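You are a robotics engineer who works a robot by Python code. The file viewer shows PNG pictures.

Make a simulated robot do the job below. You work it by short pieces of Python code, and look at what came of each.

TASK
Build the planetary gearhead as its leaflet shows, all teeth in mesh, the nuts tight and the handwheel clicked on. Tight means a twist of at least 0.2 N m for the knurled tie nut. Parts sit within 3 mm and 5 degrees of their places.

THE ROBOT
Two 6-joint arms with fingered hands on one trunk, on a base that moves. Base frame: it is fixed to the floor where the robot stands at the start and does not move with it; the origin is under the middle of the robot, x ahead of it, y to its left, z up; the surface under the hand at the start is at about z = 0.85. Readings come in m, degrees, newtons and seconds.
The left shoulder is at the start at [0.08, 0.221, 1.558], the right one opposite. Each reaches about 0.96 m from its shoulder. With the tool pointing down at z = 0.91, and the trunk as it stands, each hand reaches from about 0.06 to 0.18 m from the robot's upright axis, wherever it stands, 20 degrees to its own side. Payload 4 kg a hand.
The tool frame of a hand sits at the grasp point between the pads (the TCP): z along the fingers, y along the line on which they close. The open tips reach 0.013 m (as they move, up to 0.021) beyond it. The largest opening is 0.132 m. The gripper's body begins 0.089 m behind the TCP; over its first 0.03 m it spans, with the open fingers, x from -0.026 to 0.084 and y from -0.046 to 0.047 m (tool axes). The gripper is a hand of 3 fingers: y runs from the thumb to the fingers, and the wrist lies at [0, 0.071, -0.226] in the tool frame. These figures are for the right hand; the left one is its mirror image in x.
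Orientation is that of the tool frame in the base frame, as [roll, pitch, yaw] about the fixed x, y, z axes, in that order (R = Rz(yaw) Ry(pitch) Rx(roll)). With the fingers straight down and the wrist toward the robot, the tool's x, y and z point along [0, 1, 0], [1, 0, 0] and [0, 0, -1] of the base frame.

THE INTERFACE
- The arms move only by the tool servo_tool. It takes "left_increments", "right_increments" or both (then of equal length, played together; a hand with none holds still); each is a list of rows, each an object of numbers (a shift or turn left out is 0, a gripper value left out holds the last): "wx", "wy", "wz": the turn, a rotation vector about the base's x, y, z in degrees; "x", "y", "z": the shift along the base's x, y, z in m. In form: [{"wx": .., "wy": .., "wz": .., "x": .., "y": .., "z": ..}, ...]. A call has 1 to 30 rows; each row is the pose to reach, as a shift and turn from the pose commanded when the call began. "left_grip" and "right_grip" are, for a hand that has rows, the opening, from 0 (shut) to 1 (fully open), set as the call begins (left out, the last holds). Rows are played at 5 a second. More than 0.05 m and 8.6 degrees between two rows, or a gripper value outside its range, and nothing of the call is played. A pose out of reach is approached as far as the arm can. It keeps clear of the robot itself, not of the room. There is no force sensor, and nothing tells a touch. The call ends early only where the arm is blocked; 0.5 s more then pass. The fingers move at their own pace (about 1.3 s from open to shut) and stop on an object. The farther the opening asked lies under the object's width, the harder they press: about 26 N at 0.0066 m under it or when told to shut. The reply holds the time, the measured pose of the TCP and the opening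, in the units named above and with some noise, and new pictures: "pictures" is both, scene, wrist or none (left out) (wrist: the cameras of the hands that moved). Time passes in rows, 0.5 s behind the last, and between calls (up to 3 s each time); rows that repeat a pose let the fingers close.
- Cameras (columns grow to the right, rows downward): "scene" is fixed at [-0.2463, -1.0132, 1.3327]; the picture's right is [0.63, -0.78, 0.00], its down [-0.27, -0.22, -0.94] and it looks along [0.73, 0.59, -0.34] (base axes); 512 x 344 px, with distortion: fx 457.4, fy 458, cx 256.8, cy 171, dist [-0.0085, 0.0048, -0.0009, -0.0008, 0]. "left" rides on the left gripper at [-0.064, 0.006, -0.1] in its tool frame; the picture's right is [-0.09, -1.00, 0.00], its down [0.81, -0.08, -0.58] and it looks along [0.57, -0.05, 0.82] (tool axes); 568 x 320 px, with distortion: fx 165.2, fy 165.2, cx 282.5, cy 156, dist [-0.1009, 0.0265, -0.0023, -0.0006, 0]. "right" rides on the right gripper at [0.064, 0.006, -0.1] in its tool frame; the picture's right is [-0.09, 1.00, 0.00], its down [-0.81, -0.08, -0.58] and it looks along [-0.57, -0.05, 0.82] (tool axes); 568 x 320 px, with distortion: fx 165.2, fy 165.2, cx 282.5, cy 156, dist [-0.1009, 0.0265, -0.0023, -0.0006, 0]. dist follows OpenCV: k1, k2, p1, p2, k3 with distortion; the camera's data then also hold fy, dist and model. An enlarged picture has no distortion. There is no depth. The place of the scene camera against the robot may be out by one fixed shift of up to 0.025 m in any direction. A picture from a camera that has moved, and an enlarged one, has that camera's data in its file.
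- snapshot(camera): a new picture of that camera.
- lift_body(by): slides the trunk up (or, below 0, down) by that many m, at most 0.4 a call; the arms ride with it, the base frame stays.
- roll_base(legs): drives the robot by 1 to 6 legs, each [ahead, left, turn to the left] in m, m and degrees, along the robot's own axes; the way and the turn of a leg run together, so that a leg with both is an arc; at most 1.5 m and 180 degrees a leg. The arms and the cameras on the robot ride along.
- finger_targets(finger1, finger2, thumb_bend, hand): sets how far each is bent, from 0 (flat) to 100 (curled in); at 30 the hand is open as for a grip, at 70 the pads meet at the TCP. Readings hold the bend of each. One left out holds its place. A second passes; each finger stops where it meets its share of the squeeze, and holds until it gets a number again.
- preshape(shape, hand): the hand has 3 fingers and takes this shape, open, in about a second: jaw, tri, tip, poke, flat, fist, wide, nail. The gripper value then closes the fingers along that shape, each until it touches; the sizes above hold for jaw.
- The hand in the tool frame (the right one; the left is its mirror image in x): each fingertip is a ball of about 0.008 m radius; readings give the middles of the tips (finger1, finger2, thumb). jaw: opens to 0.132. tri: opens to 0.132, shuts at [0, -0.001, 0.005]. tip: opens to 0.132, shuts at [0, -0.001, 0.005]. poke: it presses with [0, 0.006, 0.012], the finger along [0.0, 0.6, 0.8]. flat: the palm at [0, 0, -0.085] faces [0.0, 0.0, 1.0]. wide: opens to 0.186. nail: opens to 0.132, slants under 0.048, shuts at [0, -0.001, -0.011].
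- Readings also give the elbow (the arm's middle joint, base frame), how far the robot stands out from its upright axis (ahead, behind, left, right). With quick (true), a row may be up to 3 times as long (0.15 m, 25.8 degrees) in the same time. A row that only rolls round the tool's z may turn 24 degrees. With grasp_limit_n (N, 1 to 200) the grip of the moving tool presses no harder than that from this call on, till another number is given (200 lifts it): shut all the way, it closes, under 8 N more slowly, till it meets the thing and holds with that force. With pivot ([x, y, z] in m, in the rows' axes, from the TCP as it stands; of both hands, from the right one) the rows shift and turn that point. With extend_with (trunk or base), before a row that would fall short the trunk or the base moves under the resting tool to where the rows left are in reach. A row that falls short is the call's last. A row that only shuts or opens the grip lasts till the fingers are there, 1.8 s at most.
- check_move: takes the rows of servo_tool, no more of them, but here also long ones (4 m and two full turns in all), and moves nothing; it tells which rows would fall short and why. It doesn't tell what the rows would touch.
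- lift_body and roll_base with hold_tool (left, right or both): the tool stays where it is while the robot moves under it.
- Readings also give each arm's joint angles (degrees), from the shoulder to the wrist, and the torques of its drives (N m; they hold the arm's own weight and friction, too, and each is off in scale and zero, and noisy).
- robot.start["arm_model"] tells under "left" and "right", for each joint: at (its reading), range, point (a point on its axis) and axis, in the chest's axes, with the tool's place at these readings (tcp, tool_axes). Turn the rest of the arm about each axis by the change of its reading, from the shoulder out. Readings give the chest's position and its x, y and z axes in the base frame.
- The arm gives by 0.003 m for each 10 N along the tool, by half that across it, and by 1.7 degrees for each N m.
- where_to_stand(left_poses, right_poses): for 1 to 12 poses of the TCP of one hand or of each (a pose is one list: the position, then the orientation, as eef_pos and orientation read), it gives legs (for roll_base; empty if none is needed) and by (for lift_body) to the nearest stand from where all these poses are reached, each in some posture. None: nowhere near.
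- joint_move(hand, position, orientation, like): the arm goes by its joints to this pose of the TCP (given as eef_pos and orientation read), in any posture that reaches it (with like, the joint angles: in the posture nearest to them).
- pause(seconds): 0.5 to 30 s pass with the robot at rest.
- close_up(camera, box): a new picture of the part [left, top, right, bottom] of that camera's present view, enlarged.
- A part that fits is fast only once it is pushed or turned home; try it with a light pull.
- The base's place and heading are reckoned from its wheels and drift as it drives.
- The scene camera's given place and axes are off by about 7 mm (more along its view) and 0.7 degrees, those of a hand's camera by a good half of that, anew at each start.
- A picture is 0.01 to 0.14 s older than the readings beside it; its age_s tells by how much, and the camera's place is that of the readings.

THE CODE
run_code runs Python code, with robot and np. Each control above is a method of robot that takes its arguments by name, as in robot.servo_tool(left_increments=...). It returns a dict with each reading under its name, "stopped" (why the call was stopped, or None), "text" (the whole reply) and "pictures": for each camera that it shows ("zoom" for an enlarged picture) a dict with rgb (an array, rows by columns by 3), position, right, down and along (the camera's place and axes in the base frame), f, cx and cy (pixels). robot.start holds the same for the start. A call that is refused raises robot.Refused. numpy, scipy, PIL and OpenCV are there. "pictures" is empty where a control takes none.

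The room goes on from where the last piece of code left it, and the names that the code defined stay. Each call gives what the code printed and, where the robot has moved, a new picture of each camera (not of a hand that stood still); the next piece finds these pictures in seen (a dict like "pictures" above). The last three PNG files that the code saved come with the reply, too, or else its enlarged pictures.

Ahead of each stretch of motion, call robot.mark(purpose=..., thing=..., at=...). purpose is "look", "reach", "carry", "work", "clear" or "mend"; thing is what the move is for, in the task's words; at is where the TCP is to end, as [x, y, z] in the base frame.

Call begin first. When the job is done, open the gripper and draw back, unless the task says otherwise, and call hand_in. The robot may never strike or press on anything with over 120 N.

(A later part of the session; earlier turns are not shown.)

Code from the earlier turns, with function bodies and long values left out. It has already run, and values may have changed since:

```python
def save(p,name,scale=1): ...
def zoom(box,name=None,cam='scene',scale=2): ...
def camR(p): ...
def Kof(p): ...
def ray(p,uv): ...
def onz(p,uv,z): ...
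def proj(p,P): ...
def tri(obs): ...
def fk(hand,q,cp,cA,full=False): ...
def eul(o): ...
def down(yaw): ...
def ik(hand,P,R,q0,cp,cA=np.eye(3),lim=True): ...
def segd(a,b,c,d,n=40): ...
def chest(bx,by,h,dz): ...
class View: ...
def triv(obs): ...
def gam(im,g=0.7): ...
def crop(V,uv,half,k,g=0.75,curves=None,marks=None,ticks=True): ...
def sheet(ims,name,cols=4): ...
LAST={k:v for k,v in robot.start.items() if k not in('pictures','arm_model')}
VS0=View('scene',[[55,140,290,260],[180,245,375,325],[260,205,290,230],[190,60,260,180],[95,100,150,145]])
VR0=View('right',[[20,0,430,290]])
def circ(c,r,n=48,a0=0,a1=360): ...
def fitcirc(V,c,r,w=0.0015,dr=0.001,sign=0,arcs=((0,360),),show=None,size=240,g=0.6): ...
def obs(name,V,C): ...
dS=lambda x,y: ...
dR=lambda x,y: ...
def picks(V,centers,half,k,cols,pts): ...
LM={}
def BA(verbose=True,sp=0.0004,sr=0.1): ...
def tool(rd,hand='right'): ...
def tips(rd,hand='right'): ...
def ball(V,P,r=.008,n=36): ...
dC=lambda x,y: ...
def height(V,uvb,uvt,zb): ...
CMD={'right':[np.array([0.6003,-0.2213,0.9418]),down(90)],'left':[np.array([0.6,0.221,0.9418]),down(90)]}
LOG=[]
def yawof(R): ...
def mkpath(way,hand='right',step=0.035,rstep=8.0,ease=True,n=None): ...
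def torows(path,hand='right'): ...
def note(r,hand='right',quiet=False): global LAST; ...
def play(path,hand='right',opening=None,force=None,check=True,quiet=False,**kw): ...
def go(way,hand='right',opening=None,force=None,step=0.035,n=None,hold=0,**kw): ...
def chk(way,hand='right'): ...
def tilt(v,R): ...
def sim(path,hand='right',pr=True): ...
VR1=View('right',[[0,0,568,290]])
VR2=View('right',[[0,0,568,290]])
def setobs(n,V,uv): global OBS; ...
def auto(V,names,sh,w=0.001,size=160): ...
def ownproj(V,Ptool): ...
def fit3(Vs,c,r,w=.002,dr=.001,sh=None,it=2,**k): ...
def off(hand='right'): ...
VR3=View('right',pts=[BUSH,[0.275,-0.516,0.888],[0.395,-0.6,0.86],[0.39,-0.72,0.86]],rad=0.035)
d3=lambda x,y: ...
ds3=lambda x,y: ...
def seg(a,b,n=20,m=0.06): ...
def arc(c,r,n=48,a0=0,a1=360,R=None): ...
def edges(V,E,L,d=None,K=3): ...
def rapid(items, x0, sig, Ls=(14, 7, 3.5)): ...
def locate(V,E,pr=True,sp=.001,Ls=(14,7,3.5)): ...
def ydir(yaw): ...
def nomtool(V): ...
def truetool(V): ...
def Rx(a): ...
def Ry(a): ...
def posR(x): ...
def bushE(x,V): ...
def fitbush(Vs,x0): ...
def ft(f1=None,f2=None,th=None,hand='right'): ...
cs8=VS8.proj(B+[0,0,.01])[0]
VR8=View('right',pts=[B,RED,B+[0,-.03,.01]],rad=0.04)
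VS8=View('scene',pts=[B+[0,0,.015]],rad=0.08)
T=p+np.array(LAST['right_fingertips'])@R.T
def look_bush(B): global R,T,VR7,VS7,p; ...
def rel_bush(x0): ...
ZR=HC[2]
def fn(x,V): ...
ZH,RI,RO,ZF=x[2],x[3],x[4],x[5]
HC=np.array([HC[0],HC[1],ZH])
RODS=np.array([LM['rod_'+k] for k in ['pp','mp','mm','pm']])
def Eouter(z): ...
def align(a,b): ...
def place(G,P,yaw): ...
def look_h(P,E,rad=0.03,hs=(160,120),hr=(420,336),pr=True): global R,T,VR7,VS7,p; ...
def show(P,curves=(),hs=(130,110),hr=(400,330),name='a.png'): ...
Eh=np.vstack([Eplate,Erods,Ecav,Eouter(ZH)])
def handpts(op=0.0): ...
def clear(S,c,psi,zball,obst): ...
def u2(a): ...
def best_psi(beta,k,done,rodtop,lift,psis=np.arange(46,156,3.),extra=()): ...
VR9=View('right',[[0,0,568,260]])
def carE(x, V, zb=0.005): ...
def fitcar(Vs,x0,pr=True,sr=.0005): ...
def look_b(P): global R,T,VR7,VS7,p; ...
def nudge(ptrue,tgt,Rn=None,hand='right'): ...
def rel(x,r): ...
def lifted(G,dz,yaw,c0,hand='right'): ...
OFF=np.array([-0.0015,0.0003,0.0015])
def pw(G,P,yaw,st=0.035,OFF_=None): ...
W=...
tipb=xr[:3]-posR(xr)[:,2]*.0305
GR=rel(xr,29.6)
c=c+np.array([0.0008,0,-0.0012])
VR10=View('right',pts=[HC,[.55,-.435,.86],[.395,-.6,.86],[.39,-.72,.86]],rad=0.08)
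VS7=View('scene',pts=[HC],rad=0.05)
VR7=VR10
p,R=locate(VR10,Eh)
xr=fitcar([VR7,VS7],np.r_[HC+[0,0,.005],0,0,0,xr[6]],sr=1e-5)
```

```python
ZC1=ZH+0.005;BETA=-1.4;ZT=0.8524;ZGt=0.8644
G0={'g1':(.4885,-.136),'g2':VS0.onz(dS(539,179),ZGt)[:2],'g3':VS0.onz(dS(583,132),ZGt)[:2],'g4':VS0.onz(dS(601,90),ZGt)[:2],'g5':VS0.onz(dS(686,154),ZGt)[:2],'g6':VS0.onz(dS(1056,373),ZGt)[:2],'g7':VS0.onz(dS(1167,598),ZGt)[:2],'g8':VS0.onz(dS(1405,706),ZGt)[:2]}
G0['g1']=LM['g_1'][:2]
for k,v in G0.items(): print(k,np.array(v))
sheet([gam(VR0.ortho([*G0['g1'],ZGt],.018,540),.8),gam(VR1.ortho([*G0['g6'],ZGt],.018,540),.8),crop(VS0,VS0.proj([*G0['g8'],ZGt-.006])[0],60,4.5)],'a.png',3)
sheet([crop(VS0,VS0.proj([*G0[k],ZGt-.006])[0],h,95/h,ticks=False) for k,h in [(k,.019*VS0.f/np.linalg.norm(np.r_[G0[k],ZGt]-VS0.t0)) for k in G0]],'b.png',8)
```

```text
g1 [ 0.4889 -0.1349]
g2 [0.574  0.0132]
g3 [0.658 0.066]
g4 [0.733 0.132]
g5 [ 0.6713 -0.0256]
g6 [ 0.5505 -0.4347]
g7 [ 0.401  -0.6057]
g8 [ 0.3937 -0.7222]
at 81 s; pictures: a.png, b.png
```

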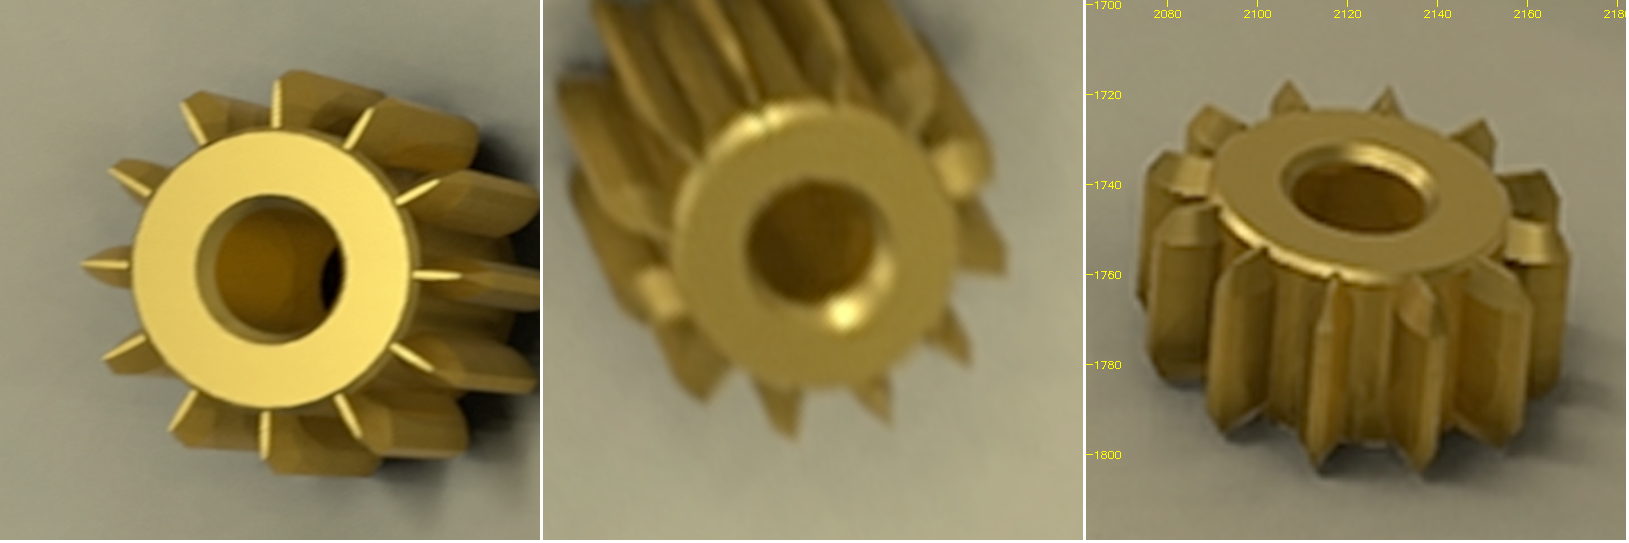

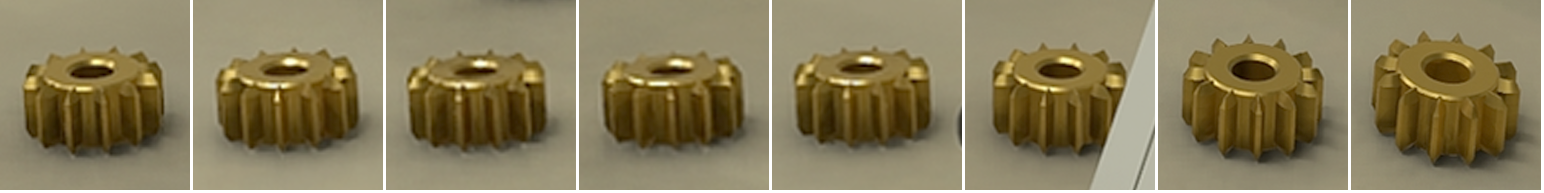

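```python
def gearE(x,V=None):
    Rb=posR(x);return np.vstack([arc(x[:3],.0093,36,R=Rb),arc(x[:3],.005,24,R=Rb)])
def fitgear(Vs,c,sig=(.002,.002,.002,1e-4,1e-4),Ls=(14,7,3.5),t0=(0,0)):
    x,fr,sd=rapid([(V,(lambda x,V=V:(gearE(x),None))) for V in Vs],np.r_[c,t0],sig,Ls=Ls);return x,fr
GP={}
for k,Vs in {'g1':[VS0,VR0,VR9],'g2':[VS0,VR9,VR2],'g3':[VS0,VR9,VR2],'g4':[VS0,VR9,VR2],'g5':[VS0,VR1,VR9],'g6':[VS0,VR1,VR9,VR10],'g7':[VS0,VR3,VR9,VR10],'g8':[VS0,VR9,VR10]}.items():
    x,fr=fitgear(Vs,np.r_[G0[k],ZGt],sig=(.002,.002,.0005,1e-4,1e-4),Ls=(7,3.5));GP[k]=x[:3];print(k,x[:3],round(fr,2))
def pickpose(C,yaw,zb,tl=-2.5,yc=0.0012):
    # tool pose that has the part's axis at tool y=yc in the plane of the tips, with the tips' middle at height zb
    Rn=down(yaw)@Rx(tl);return np.r_[C[:2],zb]-Rn@np.array([0,yc,0.0036]),Rn
robot.mark(purpose='reach',thing='planet gear',at=[0.401,-0.607,0.865])
OFF=np.array([-0.0015,0,0.0015])
pp,Rn=pickpose(GP['g7'],178,ZT+0.0085+0.016)
W=[((0.39,-0.43,0.98),178),(pp-OFF+[0,0.015,0.035],Rn),(pp-OFF,Rn,0.015)]
go(W,opening=0.034)
def look_g(k,scene=True):
    global VR7,VS7,p,R,T
    C=GP[k];VR7=View('right',pts=[C],rad=0.04)
    if scene: VS7=View('scene',pts=[C+[0,0,.02]],rad=0.055)
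    x,fr,sd=rapid([(VR7,lambda x:(gearE(np.r_[C,0,0]),x))],np.zeros(6),[np.radians(.1)]*3+[.001,.001,.0006],(20,10,4));VR7.d=x
    p,R=truetool(VR7);T=p+np.array(LAST['right_fingertips'])@R.T
    print('inl %.2f'%fr,'d',(x[3:]*1e3).round(1),'true',p,'true-cmd',((p-CMD['right'][0])*1e3).round(1),'gear in tool',(R.T@(C-p)*1e3).round(1),'tips over table',((T[:,2]-ZT)*1e3).round(1))
look_g('g7');print(LAST['right_fingertips'])
show(GP['g7']+[0,0,.005],[gearE(np.r_[GP['g7'],0,0])]+[ball(VS7,P) for P in T],hs=(170,130),hr=(400,300))
```

```text
g1 [ 0.4887 -0.1349  0.8641] 0.61
g2 [0.5744 0.0136 0.864 ] 0.75
g3 [0.6584 0.0674 0.8641] 0.62
g4 [0.7335 0.1325 0.8642] 0.59
g5 [ 0.6729 -0.024   0.8641] 0.34
g6 [ 0.5514 -0.4339  0.8641] 0.83
g7 [ 0.402  -0.605   0.8642] 0.81
g8 [ 0.3942 -0.7219  0.8642] 0.82
t84.4 pos [ 0.4025 -0.6049  0.8804] yaw 178.0 err mm [-1.   1.5  1.5] deg [ 0.   0.4 -0. ] open 0.0341 q [  45.   14.   67.  -32.  -58. -121.] tq [ 0.5 10.   9.7 -0.3 -0.2 -0.1] chest 1.5587 
inl 0.05 d [-0.1 -0.  -0. ] true [ 0.4014 -0.6069  0.8792] true-cmd [-2.1 -0.5  0.2] gear in tool [-0.7  1.2 15.1] tips over table [22.1 23.2 21.2]
[[0.0118, 0.0251, 0.0058], [-0.0119, 0.0246, 0.0046], [0.0006, -0.0253, 0.0045]]
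at 84 s; pictures: scene, right, a.png
```

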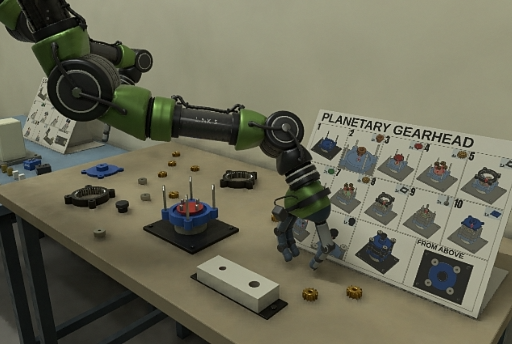

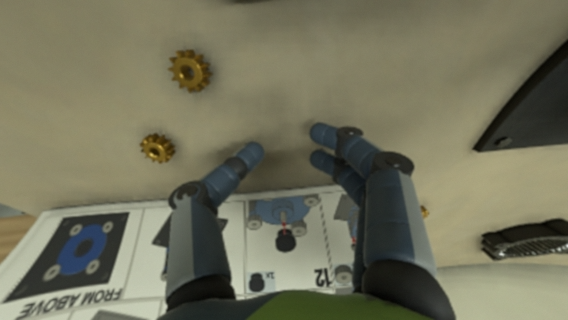

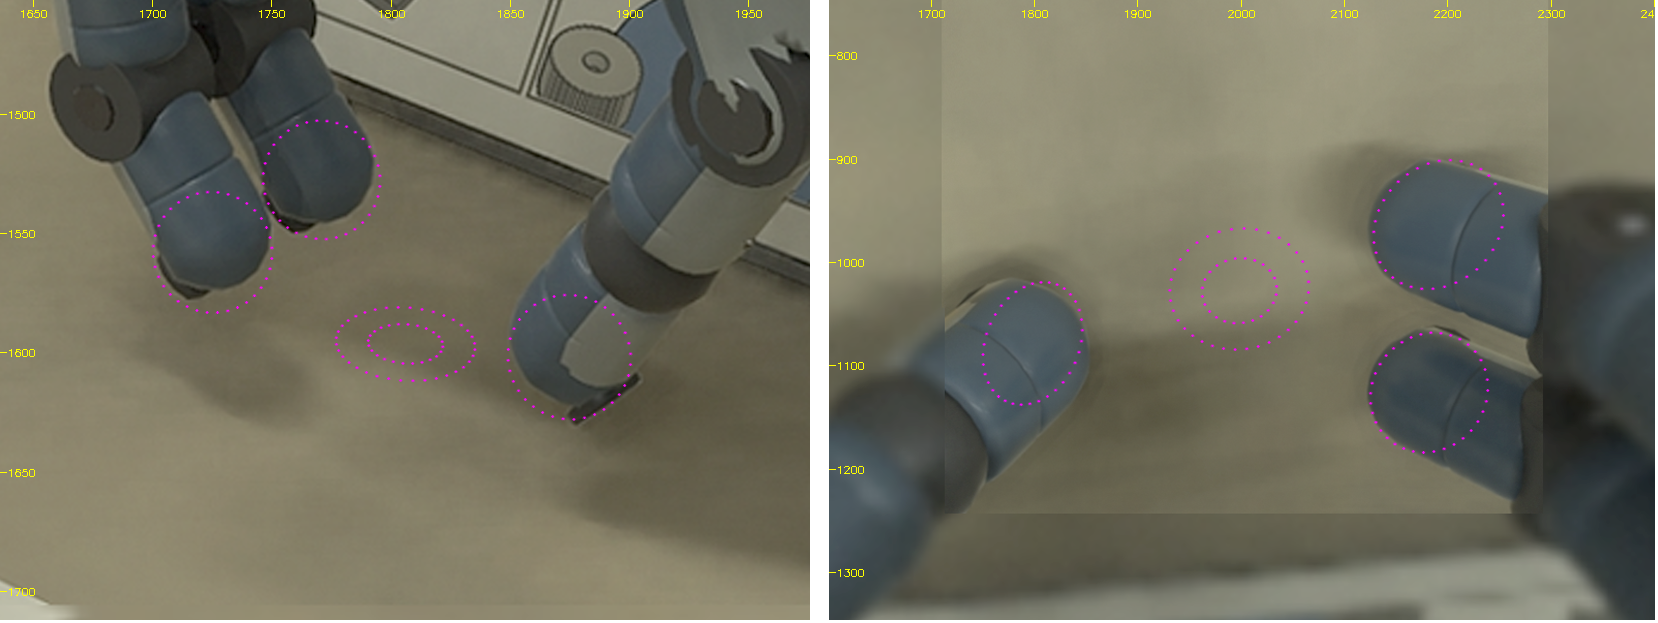

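```python
sv=CMD['right'];CMD['right']=[LOG[-2][1],LOG[-2][2]]
pth=mkpath(W);CMD['right']=sv
print(np.array([q[0] for q in pth]));print(sim(pth).round(0))
print(LAST['text'][:200])
C=onz(seen['scene'],(310,291),ZGt);print(C)
VR7.addpts([C],.025);VS7.addpts([C],.025)
x,fr=fitgear([VR7,VS7],VS7.onz(VS7.proj(C)[0],ZGt),sig=(.006,.006,.002,1e-4,1e-4),Ls=(30,14,7,3.5));print(x,fr)
show(C,[gearE(x)],hs=(100,80),hr=(250,200))
```

```text
[[ 0.3835 -0.3454  0.9848]
 [ 0.386  -0.3791  0.9835]
 [ 0.3886 -0.412   0.9814]
 [ 0.3912 -0.4449  0.9781]
 [ 0.3944 -0.4818  0.9694]
 [ 0.3978 -0.5196  0.9563]
 [ 0.4008 -0.5537  0.9408]
 [ 0.4029 -0.5797  0.9251]
 [ 0.4035 -0.5932  0.9112]
 [ 0.4035 -0.6011  0.8982]
 [ 0.4035 -0.6058  0.8849]
 [ 0.4035 -0.6064  0.8789]]
n 12 min [  10.  -10.   66.  -40.  -94. -124.    0.] max [  44.7   14.2  111.9  -30.6  -57.6 -103.3    0. ]
[[  10.  -10.  112.  -40.  -94. -103.    0.]
 [  16.   -9.  110.  -39.  -90. -108.    0.]
 [  21.   -7.  108.  -38.  -87. -112.    0.]
 [  26.   -5.  105.  -36.  -84. -115.    0.]
 [  31.   -1.  101.  -34.  -80. -119.    0.]
 [  36.    2.   94.  -33.  -75. -121.    0.]
 [  40.    6.   87.  -31.  -71. -123.    0.]
 [  42.    9.   81.  -31.  -67. -124.    0.]
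 [  44.   11.   76.  -31.  -64. -123.    0.]
 [  44.   13.   72.  -31.  -61. -123.    0.]
 [  45.   14.   68.  -32.  -59. -121.    0.]
 [  45.   14.   66.  -32.  -58. -121.    0.]]
time: 84.4
left_eef_pos: [0.6005, 0.2201, 0.9431]
left_orientation: [-179.9, 0.0, 90.0]
left_opening: 0.1319
left_shape: jaw
left_bend: [30.0, 30.0, 30.0]
left_fingertips: [[-0.0118, 0.0745, 0.0055], 
[ 0.3345 -0.6619  0.8644]
[ 0.3348 -0.6613  0.8645  0.      0.    ] 0.3
at 84 s; pictures: a.png
```

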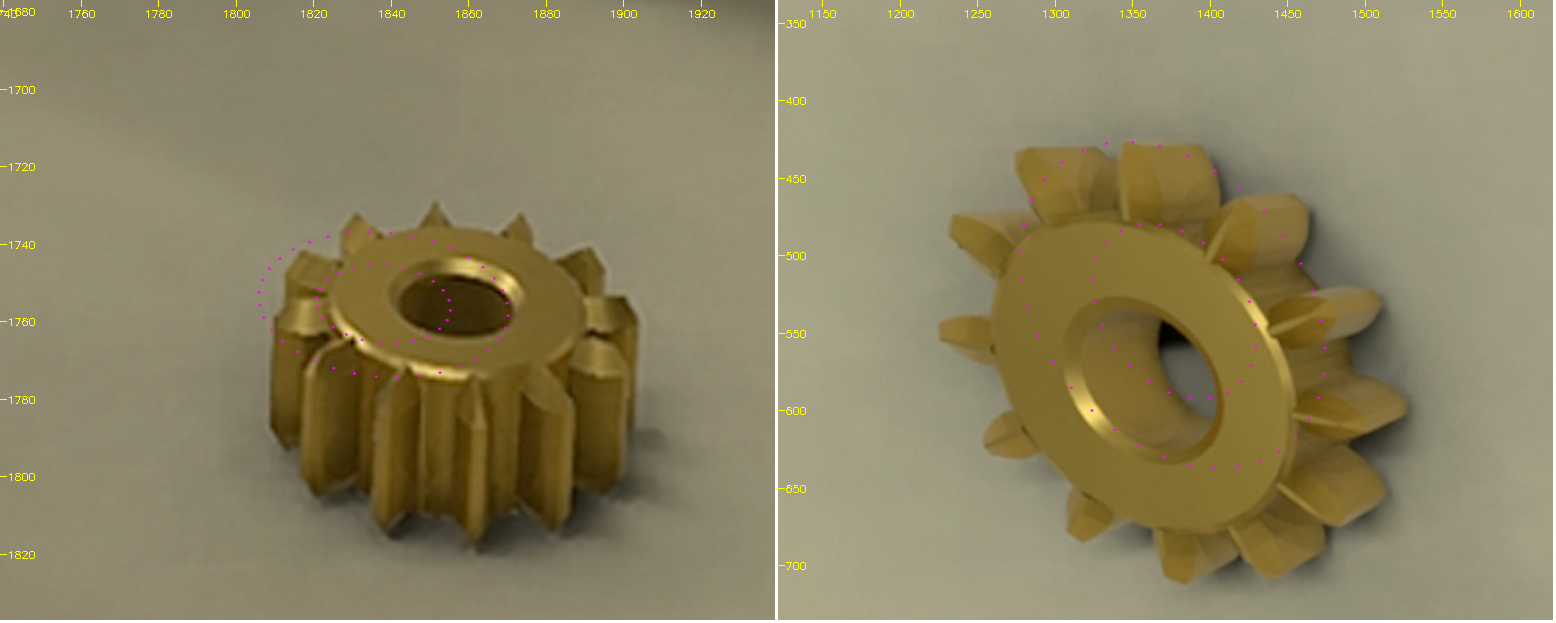

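```python
C=VS7.onz((1857,1754),ZGt);x,fr=fitgear([VS7],C,sig=(.002,.002,1e-5,1e-4,1e-4));print(x,fr);GP['g7']=x[:3]
robot.mark(purpose='mend',thing='planet gear',at=[float(GP['g7'][0]),float(GP['g7'][1]),0.865])
pp,Rn=pickpose(GP['g7'],178,ZT+0.0085+0.018)
c=CMD['right'][0]
go([((c+pp-OFF)/2+[0,0,0.02],Rn,0.025),(pp-OFF+[0,0,0.008],Rn,0.02),(pp-OFF,Rn,0.006)])
look_g('g7');print(LAST['right_fingertips'])
show(GP['g7']+[0,0,.005],[gearE(np.r_[GP['g7'],0,0])]+[ball(VS7,P) for P in T],hs=(170,130),hr=(400,300))
```

```text
[ 0.3392 -0.6651  0.8644 -0.      0.    ] 0.8166666666666667
t86.2 pos [ 0.3385 -0.667   0.8838] yaw 178.0 err mm [-2.1 -0.5  2.9] deg [ 0.1  0.3 -0. ] open 0.0341 q [  56.   15.   66.  -27.  -52. -133.] tq [ 0.6 10.8  9.4 -0.2  0.  -0.2] chest 1.5587 
inl 0.97 d [-0.3 -0.2  0.4] true [ 0.3383 -0.6669  0.8831] true-cmd [-2.3 -0.4  2.1] gear in tool [-0.9  0.9 18.7] tips over table [26.  27.1 25.1]
[[0.0118, 0.0251, 0.0058], [-0.0119, 0.0246, 0.0046], [0.0006, -0.0253, 0.0045]]
at 86 s; pictures: scene, right, a.png
```

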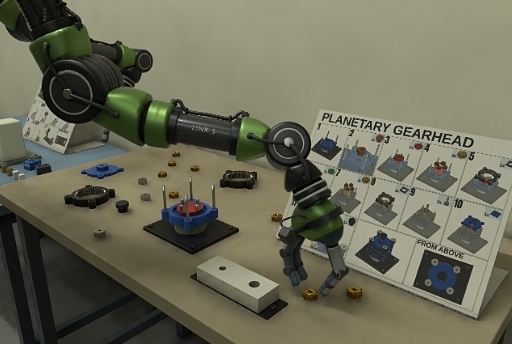

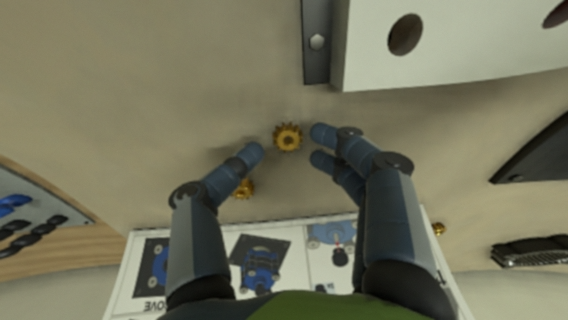

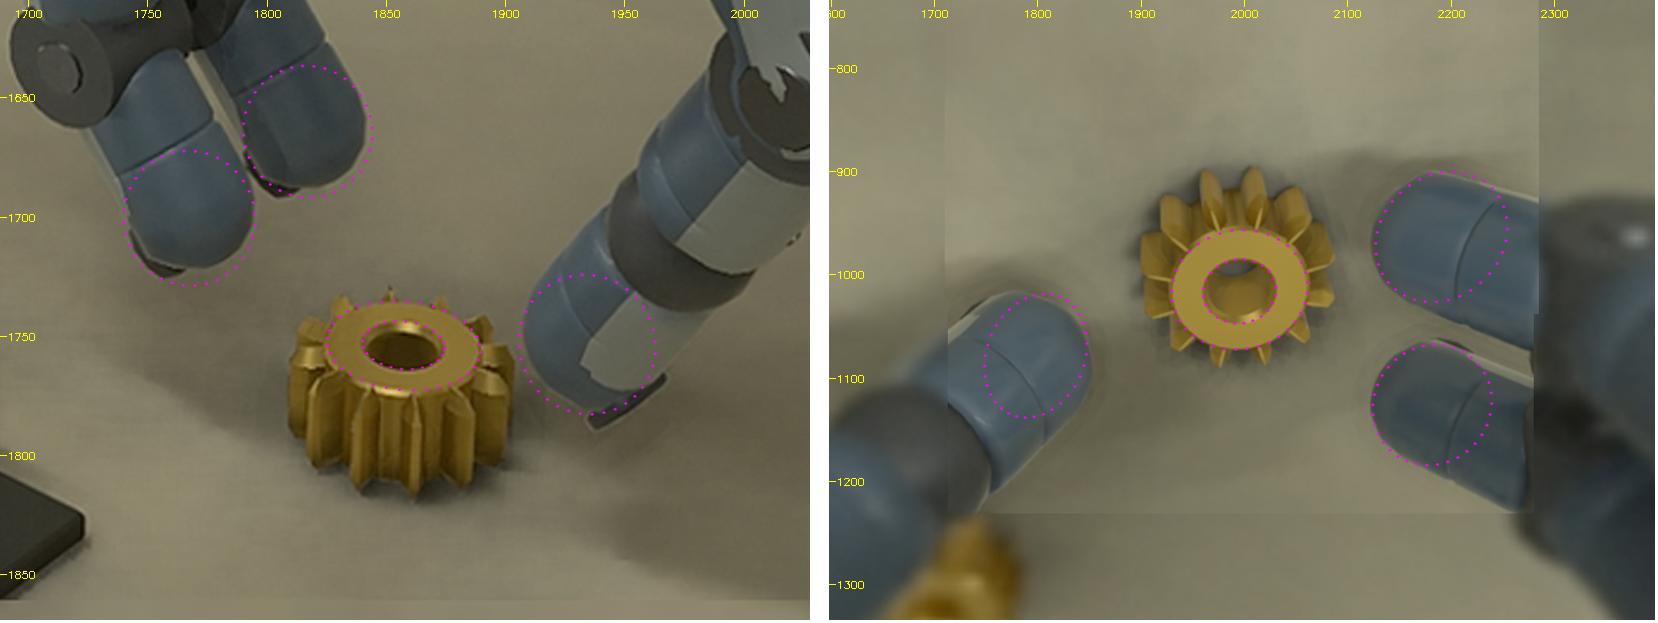

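```python
robot.mark(purpose='reach',thing='planet gear',at=[float(GP['g7'][0]),float(GP['g7'][1]),0.865])
pp,Rn=pickpose(GP['g7'],178,ZT+0.0085-0.0018)
w=nudge(p,pp,Rn)
go([(w[0]+[0,0,0.009],Rn),(w[0],Rn,0.004)],step=0.006)
go([(CMD['right'][0],None)],opening=0.0,force=8,n=1)
print(LAST['right_fingertips'],LAST['right_bend'])
robot.mark(purpose='carry',thing='planet gear',at=[0.383,-0.339,0.922])
go([(CMD['right'][0]+[0,0,0.008],None)],n=3)
print(LAST['right_fingertips'],LAST['right_bend'])
def held_gear(E=None,G=None,hub=True):
    # gear in the hand: pose from both cameras
    global p,R,T
    if E is not None: locate(VR7,E)
    p,R=truetool(VR7);T=p+np.array(LAST['right_fingertips'])@R.T
    c=p+R@(G[0] if G is not None else np.array([0,0.0012,0.0005]))
    x,fr=fitgear([VR7,VS7],c,sig=(.002,.002,.002,.06,.06));print('gear',x[:3],np.degrees(x[3:]).round(1),round(fr,2));return x,rel(x,13.7)
C=GP['g7']+[0,0,.006]
VR7=View('right',pts=[C],rad=0.06);VS7=View('scene',pts=[C+[0,0,.025]],rad=0.07)
xg,GG=held_gear()
show(C+[0,0,.0],[gearE(xg)]+[ball(VS7,P) for P in T],hs=(140,110),hr=(300,240))
```

```text
t87.6 pos [ 0.34   -0.6665  0.8655] yaw 178.0 err mm [-1.5 -0.4  5. ] deg [-0.2  0.3  0. ] open 0.0345 q [  56.   16.   61.  -29.  -49. -130.] tq [-0.1 10.1  6.5  0.1 -0.2 -0.1] chest 1.5582 
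t89.1 pos [ 0.3403 -0.667   0.8652] yaw 178.0 err mm [-1.2 -0.9  4.7] deg [-0.3  0.  -0. ] open 0.0205 q [  56.   16.   61.  -28.  -49. -130.] tq [ 0.9  9.3  6.7  0.4 -0.6 -0.2] chest 1.5582 
[[0.012, 0.0162, 0.0051], [-0.0117, 0.0173, 0.0053], [0.0, -0.0185, 0.0027]] [65.0, 65.0, 63.0]
t90.2 pos [ 0.3393 -0.666   0.8708] yaw 178.0 err mm [-2.2  0.1  2.3] deg [ 0.1 -0.   0. ] open 0.0189 q [  56.   15.   63.  -28.  -50. -131.] tq [ 0.2 11.2 10.3 -0.2 -0.2 -0.2] chest 1.5581 
[[0.012, 0.0162, 0.0051], [-0.0121, 0.0173, 0.0062], [-0.0004, -0.0181, 0.004]] [65.0, 65.0, 63.0]
gear [ 0.3392 -0.6657  0.8697] [-1.1  1.8] 0.93
in tool [0.08 0.46 0.02] [-0.03   0.065 -0.997] tips radial/above [(6.2, -4.4), (7.5, -4.7), (4.6, -5.2)]
at 90 s; pictures: scene, right, a.png
```

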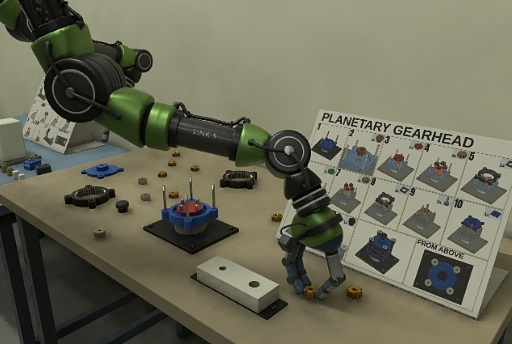

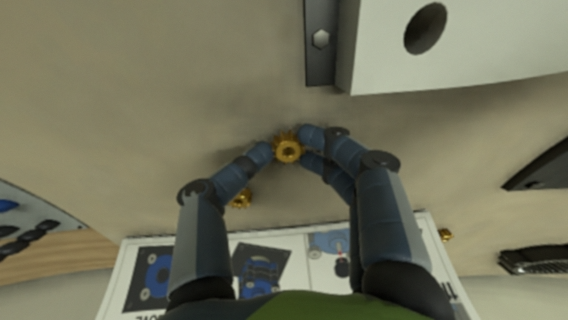

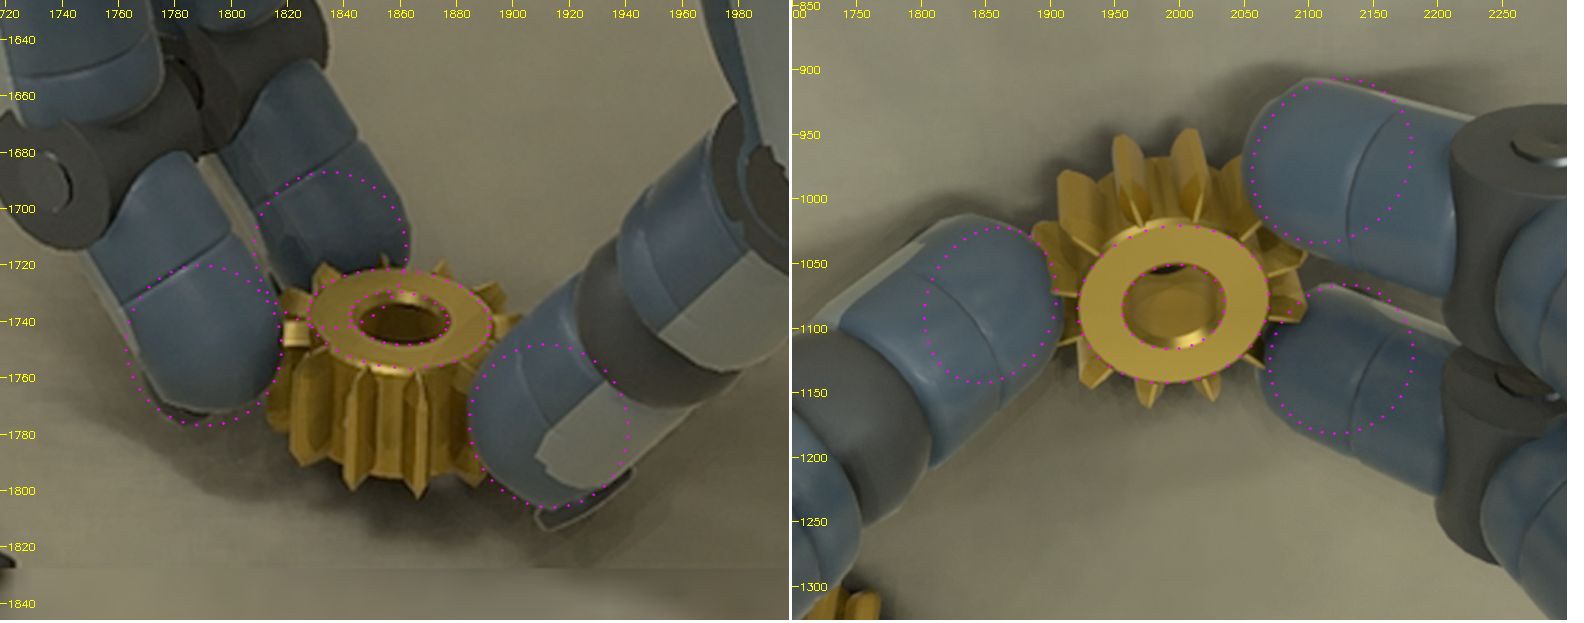

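```python
VR7.add([150,130,430,230]);VS7.addpts([p+[0,0,.05]],.08)
cs=VS7.proj(p+[0,0,.035])[0];cr=np.array([2000,1250])
sheet([crop(VS7,cs,(260,230),1.5),crop(VR7,cr,(800,400),.86)],'a.png',1)
```

```text
at 90 s; pictures: a.png
```

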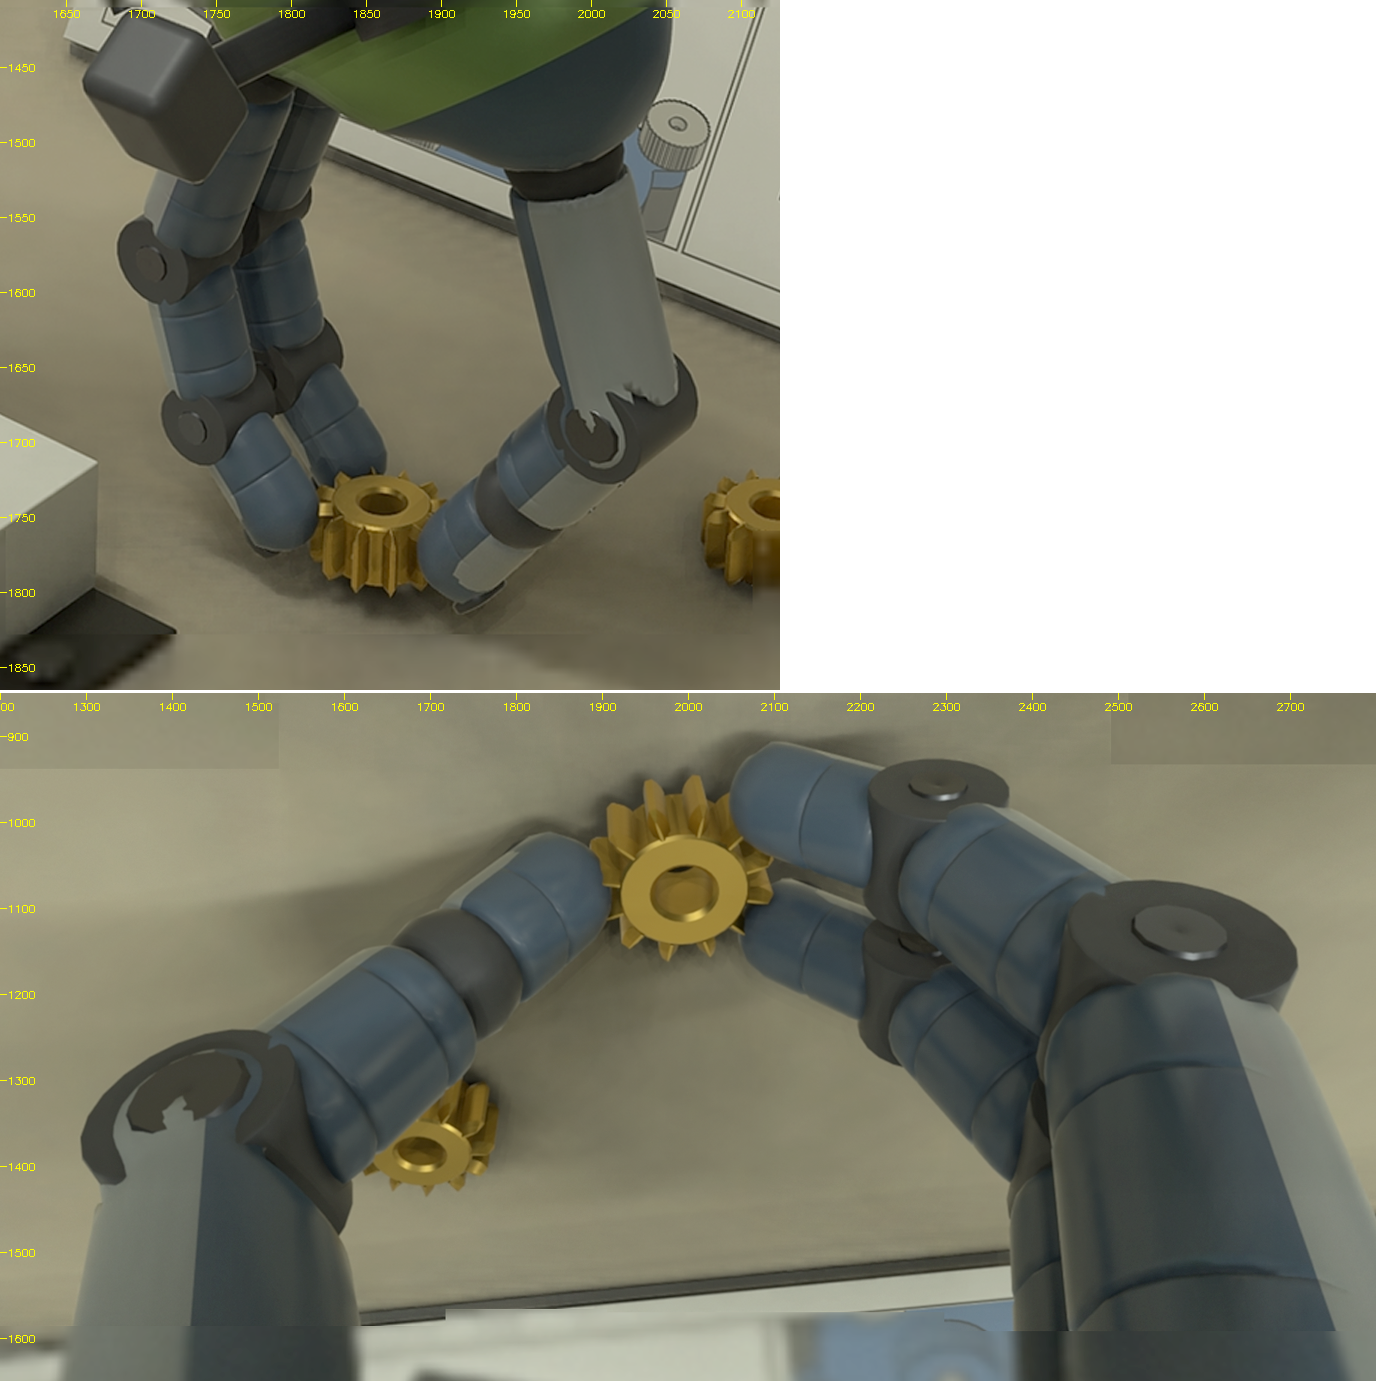

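```python
oa=np.round(cs-[260,230]);ob=np.round(cr-[800,400])
J={}
for nm,a,b in [('dip',(192,428),(938,788)),('pip',(151,263),(1180,930)),('th',(591,435),(188,1090))]:
    X,e=triv([(VS7,oa+np.array(a)/1.5),(VR7,ob+(np.array(b)-[0,693])/.86)]);J[nm]=R.T@(X-p)*1e3;print(nm,J[nm].round(1),e*1e3)
# bend 75 / 44 from the earlier pair of views
p8,R8=truetool(VR8);oa8=np.round(cs8-[250,170])
def onplane(V,uv,p_,R_,xt): o,v=V.ray(uv);o=R_.T@(o-p_);v=R_.T@v;return (o+v*(xt-o[0])/v[0])*1e3
for nm,a,xt in [('dip75',(330,403),.020),('pip75',(195,143),.020),('th44',(972,268),.0106)]: print(nm,onplane(VS8,oa8+np.array(a)/2.4,p8,R8,xt).round(1))
```

```text
dip [ 19.9  32.  -11.2] [0.0509 0.0509]
pip [ 22.6  42.7 -45. ] [0.1877 0.1877]
th [ 11.1 -49.1 -44.5] [0.2511 0.2511]
dip75 [ 20.   19.  -13.1]
pip75 [ 20.   37.9 -41.5]
th44 [ 10.6 -61.5 -51.5]
at 90 s; pictures: none, as the robot has not moved
```

```python
def handS(op=0.0):
    S=[]
    def link(a,b,r0,r1,n=7):
        for t in np.linspace(0,1,n): S.append([*(np.array(a,float)*(1-t)+np.array(b,float)*t),r0*(1-t)+r1*t])
    for x in (-12,12):
        link((x,16.7+op,5.3),(x,32+op*.85,-11.4),7.6,8.3);link((x,32+op*.85,-11.4),(x,42.7+op*.65,-45),8.3,9.8);link((x,42.7+op*.65,-45),(x,22,-85),9.8,10.5)
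    link((0,-18.3-op,3.5),(0,-49.1-op*.45,-44.5),8.5,11,12);link((0,-49.1-op*.45,-44.5),(0,-28,-90),11.5,12)
    link((60,6,-100),(74,6,-104),17,17,3)
    return np.array(S)*1e-3
def obstacles(beta,done,zdisc,skip=None):
    ob=[(P[:2],.003,ZR) for P in RODS]
    for j in range(4):
        if j!=skip: ob.append((HC[:2]+.024*u2(beta+90*j),.0135 if j in done else .004,zdisc+(.0115 if j in done else .0125)))
    return ob
def clearance(S,pp,Rn,ob,det=False):
    P=pp+S[:,:3]@Rn.T;m=[]
    for o,r,top in ob:
        d=np.linalg.norm(P[:,:2]-o,axis=1)-r;h=P[:,2]-top;m.append((np.where(h>0,np.hypot(np.maximum(d,0),h),d)-S[:,3]).min())
    m=np.array(m)*1e3;return (m[:4].min(),m[4:].min()) if det else m.min()
Gn=(np.array([0,0.0005,0.0]),np.array([0,0.05,-0.9987]))
SH=[handS(0),handS(3)]
def table(k,done,beta,zdisc,lift,yaws=range(128,250,6)):
    ob=obstacles(beta,done,zdisc,k);C=np.r_[HC[:2]+.024*u2(beta+90*k),zdisc+.012+lift];out=[]
    for yw in yaws:
        pp,Rn=place(Gn,C,yw);cl=np.min([clearance(S,pp,Rn,ob,True) for S in SH],0);out.append('%d:%.0f/%.0f'%(yw,*cl))
    print('pin',int(beta+90*k),'done',done,'lift',lift,' '.join(out))
for k,done in [(3,()),(2,()),(0,()),(0,(3,)),(2,(3,)),(3,(2,)),(3,(0,)),(1,(0,2,3))]:
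    for lift in (0.002,0.006): table(k,done,BETA,ZC1,lift)
```

```text
pin 268 done () lift 0.002 128:1/1 134:5/4 140:9/1 146:13/-1 152:16/-3 158:18/-4 164:17/-3 170:18/-2 176:20/-0 182:20/-1 188:18/-2 194:18/-3 200:18/-3 206:14/-3 212:11/-1 218:7/1 224:3/4 230:-1/1 236:-5/-1 242:-9/-3 248:-12/-4
pin 268 done () lift 0.006 128:1/4 134:5/5 140:9/3 146:13/1 152:16/-0 158:19/-1 164:19/-1 170:19/-1 176:21/1 182:21/0 188:19/-1 194:19/-1 200:18/-1 206:14/0 212:11/2 218:7/4 224:3/5 230:-1/3 236:-5/1 242:-9/-0 248:-12/-1
pin 178 done () lift 0.002 128:7/1 134:3/4 140:-1/1 146:-5/-1 152:-9/-3 158:-12/-4 164:-8/-3 170:-5/-2 176:-9/-0 182:-12/2 188:-8/4 194:-3/5 200:-2/2 206:-6/0 212:-10/-2 218:-10/-3 224:-6/-3 230:-2/-3 236:2/-1 242:5/0 248:8/3
pin 178 done () lift 0.006 128:7/4 134:3/5 140:-1/3 146:-5/1 152:-9/-0 158:-12/-1 164:-8/-1 170:-5/-1 176:-9/1 182:-12/2 188:-7/4 194:-3/6 200:-1/4 206:-6/2 212:-10/0 218:-10/-1 224:-6/-1 230:-2/-1 236:2/0 242:5/2 248:8/4
pin -1 done () lift 0.002 128:-4/-3 134:-8/-3 140:-12/-3 146:-8/-1 152:-4/0 158:-1/3 164:-5/5 170:-9/4 176:-11/1 182:-7/-1 188:-6/-2 194:-10/-3 200:-12/-3 206:-7/-3 212:-3/-1 218:1/1 224:5/4 230:9/1 236:13/-1 242:16/-3 248:18/-4
pin -1 done () lift 0.006 128:-4/-1 134:-8/-1 140:-12/-1 146:-8/0 152:-4/2 158:-1/4 164:-5/6 170:-9/4 176:-11/2 182:-7/0 188:-6/-1 194:-10/-1 200:-12/-1 206:-7/0 212:-3/2 218:1/4 224:5/5 230:9/3 236:13/1 242:16/-0 248:19/-1
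pin -1 done (3,) lift 0.002 128:-4/-9 134:-8/-10 140:-12/-9 146:-8/-8 152:-4/-7 158:-1/-6 164:-5/-4 170:-9/-2 176:-11/1 182:-7/-1 188:-6/-2 194:-10/-3 200:-12/-3 206:-7/-3 212:-3/-1 218:1/1 224:5/4 230:9/1 236:13/-1 242:16/-3 248:18/-4
pin -1 done (3,) lift 0.006 128:-4/-7 134:-8/-7 140:-12/-7 146:-8/-7 152:-4/-6 158:-1/-5 164:-5/-3 170:-9/-1 176:-11/1 182:-7/0 188:-6/-1 194:-10/-1 200:-12/-1 206:-7/0 212:-3/2 218:1/4 224:5/5 230:9/3 236:13/1 242:16/-0 248:19/-2
pin 178 done (3,) lift 0.002 128:7/1 134:3/4 140:-1/1 146:-5/-1 152:-9/-3 158:-12/-4 164:-8/-3 170:-5/-2 176:-9/-0 182:-12/1 188:-8/-2 194:-3/-4 200:-2/-6 206:-6/-7 212:-10/-8 218:-10/-9 224:-6/-10 230:-2/-9 236:2/-8 242:5/-7 248:8/-6
pin 178 done (3,) lift 0.006 128:7/4 134:3/5 140:-1/3 146:-5/1 152:-9/-0 158:-12/-1 164:-8/-1 170:-5/-1 176:-9/1 182:-12/1 188:-7/-1 194:-3/-3 200:-1/-5 206:-6/-6 212:-10/-7 218:-10/-7 224:-6/-7 230:-2/-7 236:2/-7 242:5/-6 248:8/-5
pin 268 done (2,) lift 0.002 128:1/1 134:5/4 140:9/1 146:13/-1 152:16/-3 158:18/-4 164:17/-4 170:18/-6 176:20/-8 182:20/-9 188:18/-10 194:18/-10 200:18/-9 206:14/-8 212:11/-7 218:7/-6 224:3/-4 230:-1/-6 236:-5/-7 242:-9/-8 248:-12/-9
pin 268 done (2,) lift 0.006 128:1/4 134:5/5 140:9/3 146:13/1 152:16/-0 158:19/-2 164:19/-3 170:19/-5 176:21/-5 182:21/-6 188:19/-6 194:19/-6 200:18/-5 206:14/-5 212:11/-5 218:7/-4 224:3/-2 230:-1/-4 236:-5/-5 242:-9/-5 248:-12/-5
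pin 268 done (0,) lift 0.002 128:1/-6 134:5/-4 140:9/-6 146:13/-7 152:16/-8 158:18/-9 164:17/-10 170:18/-10 176:20/-9 182:20/-7 188:18/-5 194:18/-4 200:18/-3 206:14/-3 212:11/-1 218:7/1 224:3/4 230:-1/1 236:-5/-1 242:-9/-3 248:-12/-4
pin 268 done (0,) lift 0.006 128:1/-4 134:5/-2 140:9/-4 146:13/-5 152:16/-5 158:19/-5 164:19/-6 170:19/-6 176:21/-6 182:21/-5 188:19/-5 194:19/-3 200:18/-1 206:14/0 212:11/2 218:7/4 224:3/5 230:-1/3 236:-5/1 242:-9/-0 248:-12/-1
pin 88 done (0, 2, 3) lift 0.002 128:-10/-9 134:-6/-10 140:-2/-9 146:2/-8 152:5/-7 158:8/-6 164:11/-4 170:14/-2 176:16/1 182:14/1 188:12/-2 194:9/-4 200:7/-6 206:3/-7 212:-0/-8 218:-4/-9 224:-8/-10 230:-12/-9 236:-8/-8 242:-4/-7 248:-1/-6
pin 88 done (0, 2, 3) lift 0.006 128:-10/-7 134:-6/-7 140:-2/-7 146:2/-7 152:5/-6 158:8/-5 164:11/-3 170:14/-1 176:16/1 182:14/1 188:12/-1 194:9/-3 200:7/-5 206:3/-6 212:-0/-7 218:-4/-7 224:-8/-7 230:-12/-7 236:-8/-7 242:-4/-6 248:-1/-5
at 90 s; pictures: none, as the robot has not moved
```

```python
def pathclear(path,S,ob,offs=None):
    offs=OFF if offs is None else offs;prev=CMD['right'];m=[]
    for q in path:
        m.append(min(clearance(S,prev[0]*(1-t)+q[0]*t+offs,q[1] if t>.5 else prev[1],ob) for t in (.25,.5,.75,1)));prev=q
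    return np.array(m)
def pinpos(k,beta,z): return np.r_[HC[:2]+.024*u2(beta+90*k),z]
for k,yw in [(3,222),(0,225),(2,133),(2,130),(1,178)]:
    o=[]
    for z in (0.923,0.94,0.96,0.985):
        pp,Rn=place(Gn,pinpos(k,BETA,z),yw);q,e=ik('right',pp+[0,0,.002],Rn,[15,-10,0,100,-35,-90,-100],LAST['chest position'],LAST['chest axes'],lim=False)
        o.append((q[5].round().item(),q[6].round().item(),round(float(clearance(SH[1],pp,Rn,obstacles(BETA,(),ZC1,k))),1)))
    print(k,yw,o)
OFF=np.array([-0.0015,0.0005,0.0015])
c,Rc=CMD['right']
P3=pinpos(3,BETA,0)
W=[(c+[0.002,0.004,0.03],Rc,.02),pw(GG,[0.36,-0.56,0.96],192),pw(GG,[0.38,-0.40,0.99],214),pw(GG,P3+[0,0,0.985],222,.025),pw(GG,P3+[0,0,0.955],222,.015),pw(GG,P3+[0,0,ZC1+.0125+.012+.005],222,.007)]
pth=mkpath(W);sim(pth);print(pathclear(pth,SH[0],obstacles(BETA,(),ZC1)).round(0));chk(W)
```

```text
3 222 [(-60.0, -142.0, 3.0), (-63.0, -143.0, 4.5), (-66.0, -144.0, 6.9), (-70.0, -146.0, 17.5)]
0 225 [(-61.0, -140.0, 3.0), (-64.0, -141.0, 5.8), (-67.0, -142.0, 8.1), (-71.0, -144.0, 18.3)]
2 133 [(-113.0, -59.0, 3.4), (-116.0, -61.0, 3.9), (-118.0, -63.0, 6.4), (-122.0, -65.0, 17.3)]
2 130 [(-115.0, -57.0, 2.1), (-117.0, -58.0, 5.9), (-120.0, -60.0, 7.8), (-123.0, -63.0, 18.0)]
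1 178 [(-91.0, -91.0, 7.5), (-94.0, -93.0, 15.6), (-96.0, -95.0, 15.8), (-99.0, -97.0, 21.3)]
n 18 min [  17.  -16.   66.  -27.  -70. -149.    0.] max [  55.3   15.1  117.3  -16.5  -52.4 -131.8    0. ]
[260. 256. 241. 210. 177. 149. 120.  90.  64.  46.  27.  18.  18.  12.   7.   5.   5.   5.]
18 every row is in reach
right fingertips at the last pose, as now bent (base frame): [[0.363, -0.335, 0.935], [0.38, -0.318, 0.935], [0.395, -0.353, 0.934]]
at 90 s; pictures: scene
```

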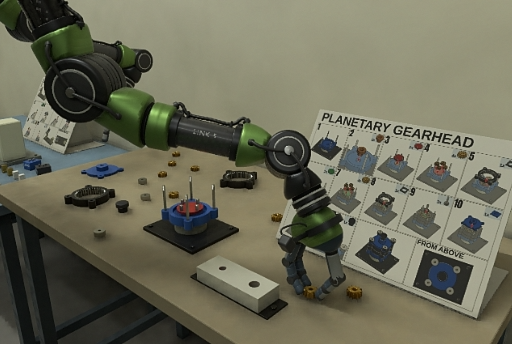

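```python
go(W)
def pinsE(beta,zd,V,ks=range(4),c=None):
    c=HC[:2] if c is None else c;t=V.pose()[1];E=[]
    for k in ks:
        b=np.r_[c+.024*u2(beta+90*k),zd];v=t-b;v[2]=0;s=np.cross([0,0,1],v/np.linalg.norm(v))*.004
        E+=[seg(b+s,b+s+[0,0,.0105],8,.1),seg(b-s,b-s+[0,0,.0105],8,.1)]
    return np.vstack(E)
def fitbeta(Vs,beta,zd,done=(),pr=True):
    def fn(x,V):
        c=x[1:3];b=np.degrees(x[0]);E=[gearE(np.r_[c+.024*u2(b+90*k),zd+.012+x[3],0,0]) for k in done]
        if len(done)<4: E.append(pinsE(b,zd,V,[k for k in range(4) if k not in done],c))
        return np.vstack(E),None
    x,fr,sd=rapid([(V,lambda x,V=V:fn(x,V)) for V in Vs],np.r_[np.radians(beta),HC[:2],0],[.05,.0003,.0003,.001],Ls=(14,7,3.5))
    if pr: print('beta %.1f'%np.degrees(x[0]),'centre',((x[1:3]-HC[:2])*1e3).round(2),'dz %.2f'%(x[3]*1e3),'inl %.2f'%fr)
    return np.degrees(x[0]),x[1:3]
def look_place(k,zd,E,done=()):
    global VR7,VS7,xg,GG,BETA,CC,dlt
    VR7=View('right',pts=[HC],rad=0.085);VS7=View('scene',pts=[np.r_[HC[:2],zd+.015]],rad=0.055)
    xg,GG=held_gear(E,GG);BETA,CC=fitbeta([VR7,VS7],BETA,zd,done)
    bot=xg[:3]-posR(xg)[:,2]*.012;dlt=np.r_[CC+.024*u2(BETA+90*k),zd]-bot;print('pin foot - gear bottom (mm)',(dlt*1e3).round(2))
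    show(np.r_[HC[:2],zd+.012],[gearE(xg)]+[arc(np.r_[CC+.024*u2(BETA+90*j),zd+.0125],.00265,16) for j in range(4)],hs=(150,120),hr=(480,380))
look_place(3,ZC1,Eh)
```

```text
t94.1 pos [ 0.3837 -0.3384  0.9398] yaw 222.1 err mm [-0.6  1.2  2.5] deg [-0.2 -0.   0.2] open 0.0184 q [  17.  -17.  110.  -19.  -62. -144.] tq [-0.2  3.1 10.  -0.3  0.1 -0.1] chest 1.5585 
locate inl 0.52 d [ 0.09 -0.02 -0.01] [ 0.24 -0.09  0.28] true [ 0.3818 -0.3375  0.9396] yaw 221.94 true-cmd [-2.55  2.1   2.32]
gear [ 0.3818 -0.3374  0.9396] [ 2.1 -0.1] 0.87
in tool [-0.09  0.02 -0.02] [-0.003  0.037 -0.999] tips radial/above [(6.6, -4.5), (6.7, -4.4), (4.3, -4.7)]
beta -1.5 centre [ 0.29 -0.18] dz 0.00 inl 0.56
pin foot - gear bottom (mm) [  0.88  -2.01 -18.35]
at 94 s; pictures: scene, right, a.png
```

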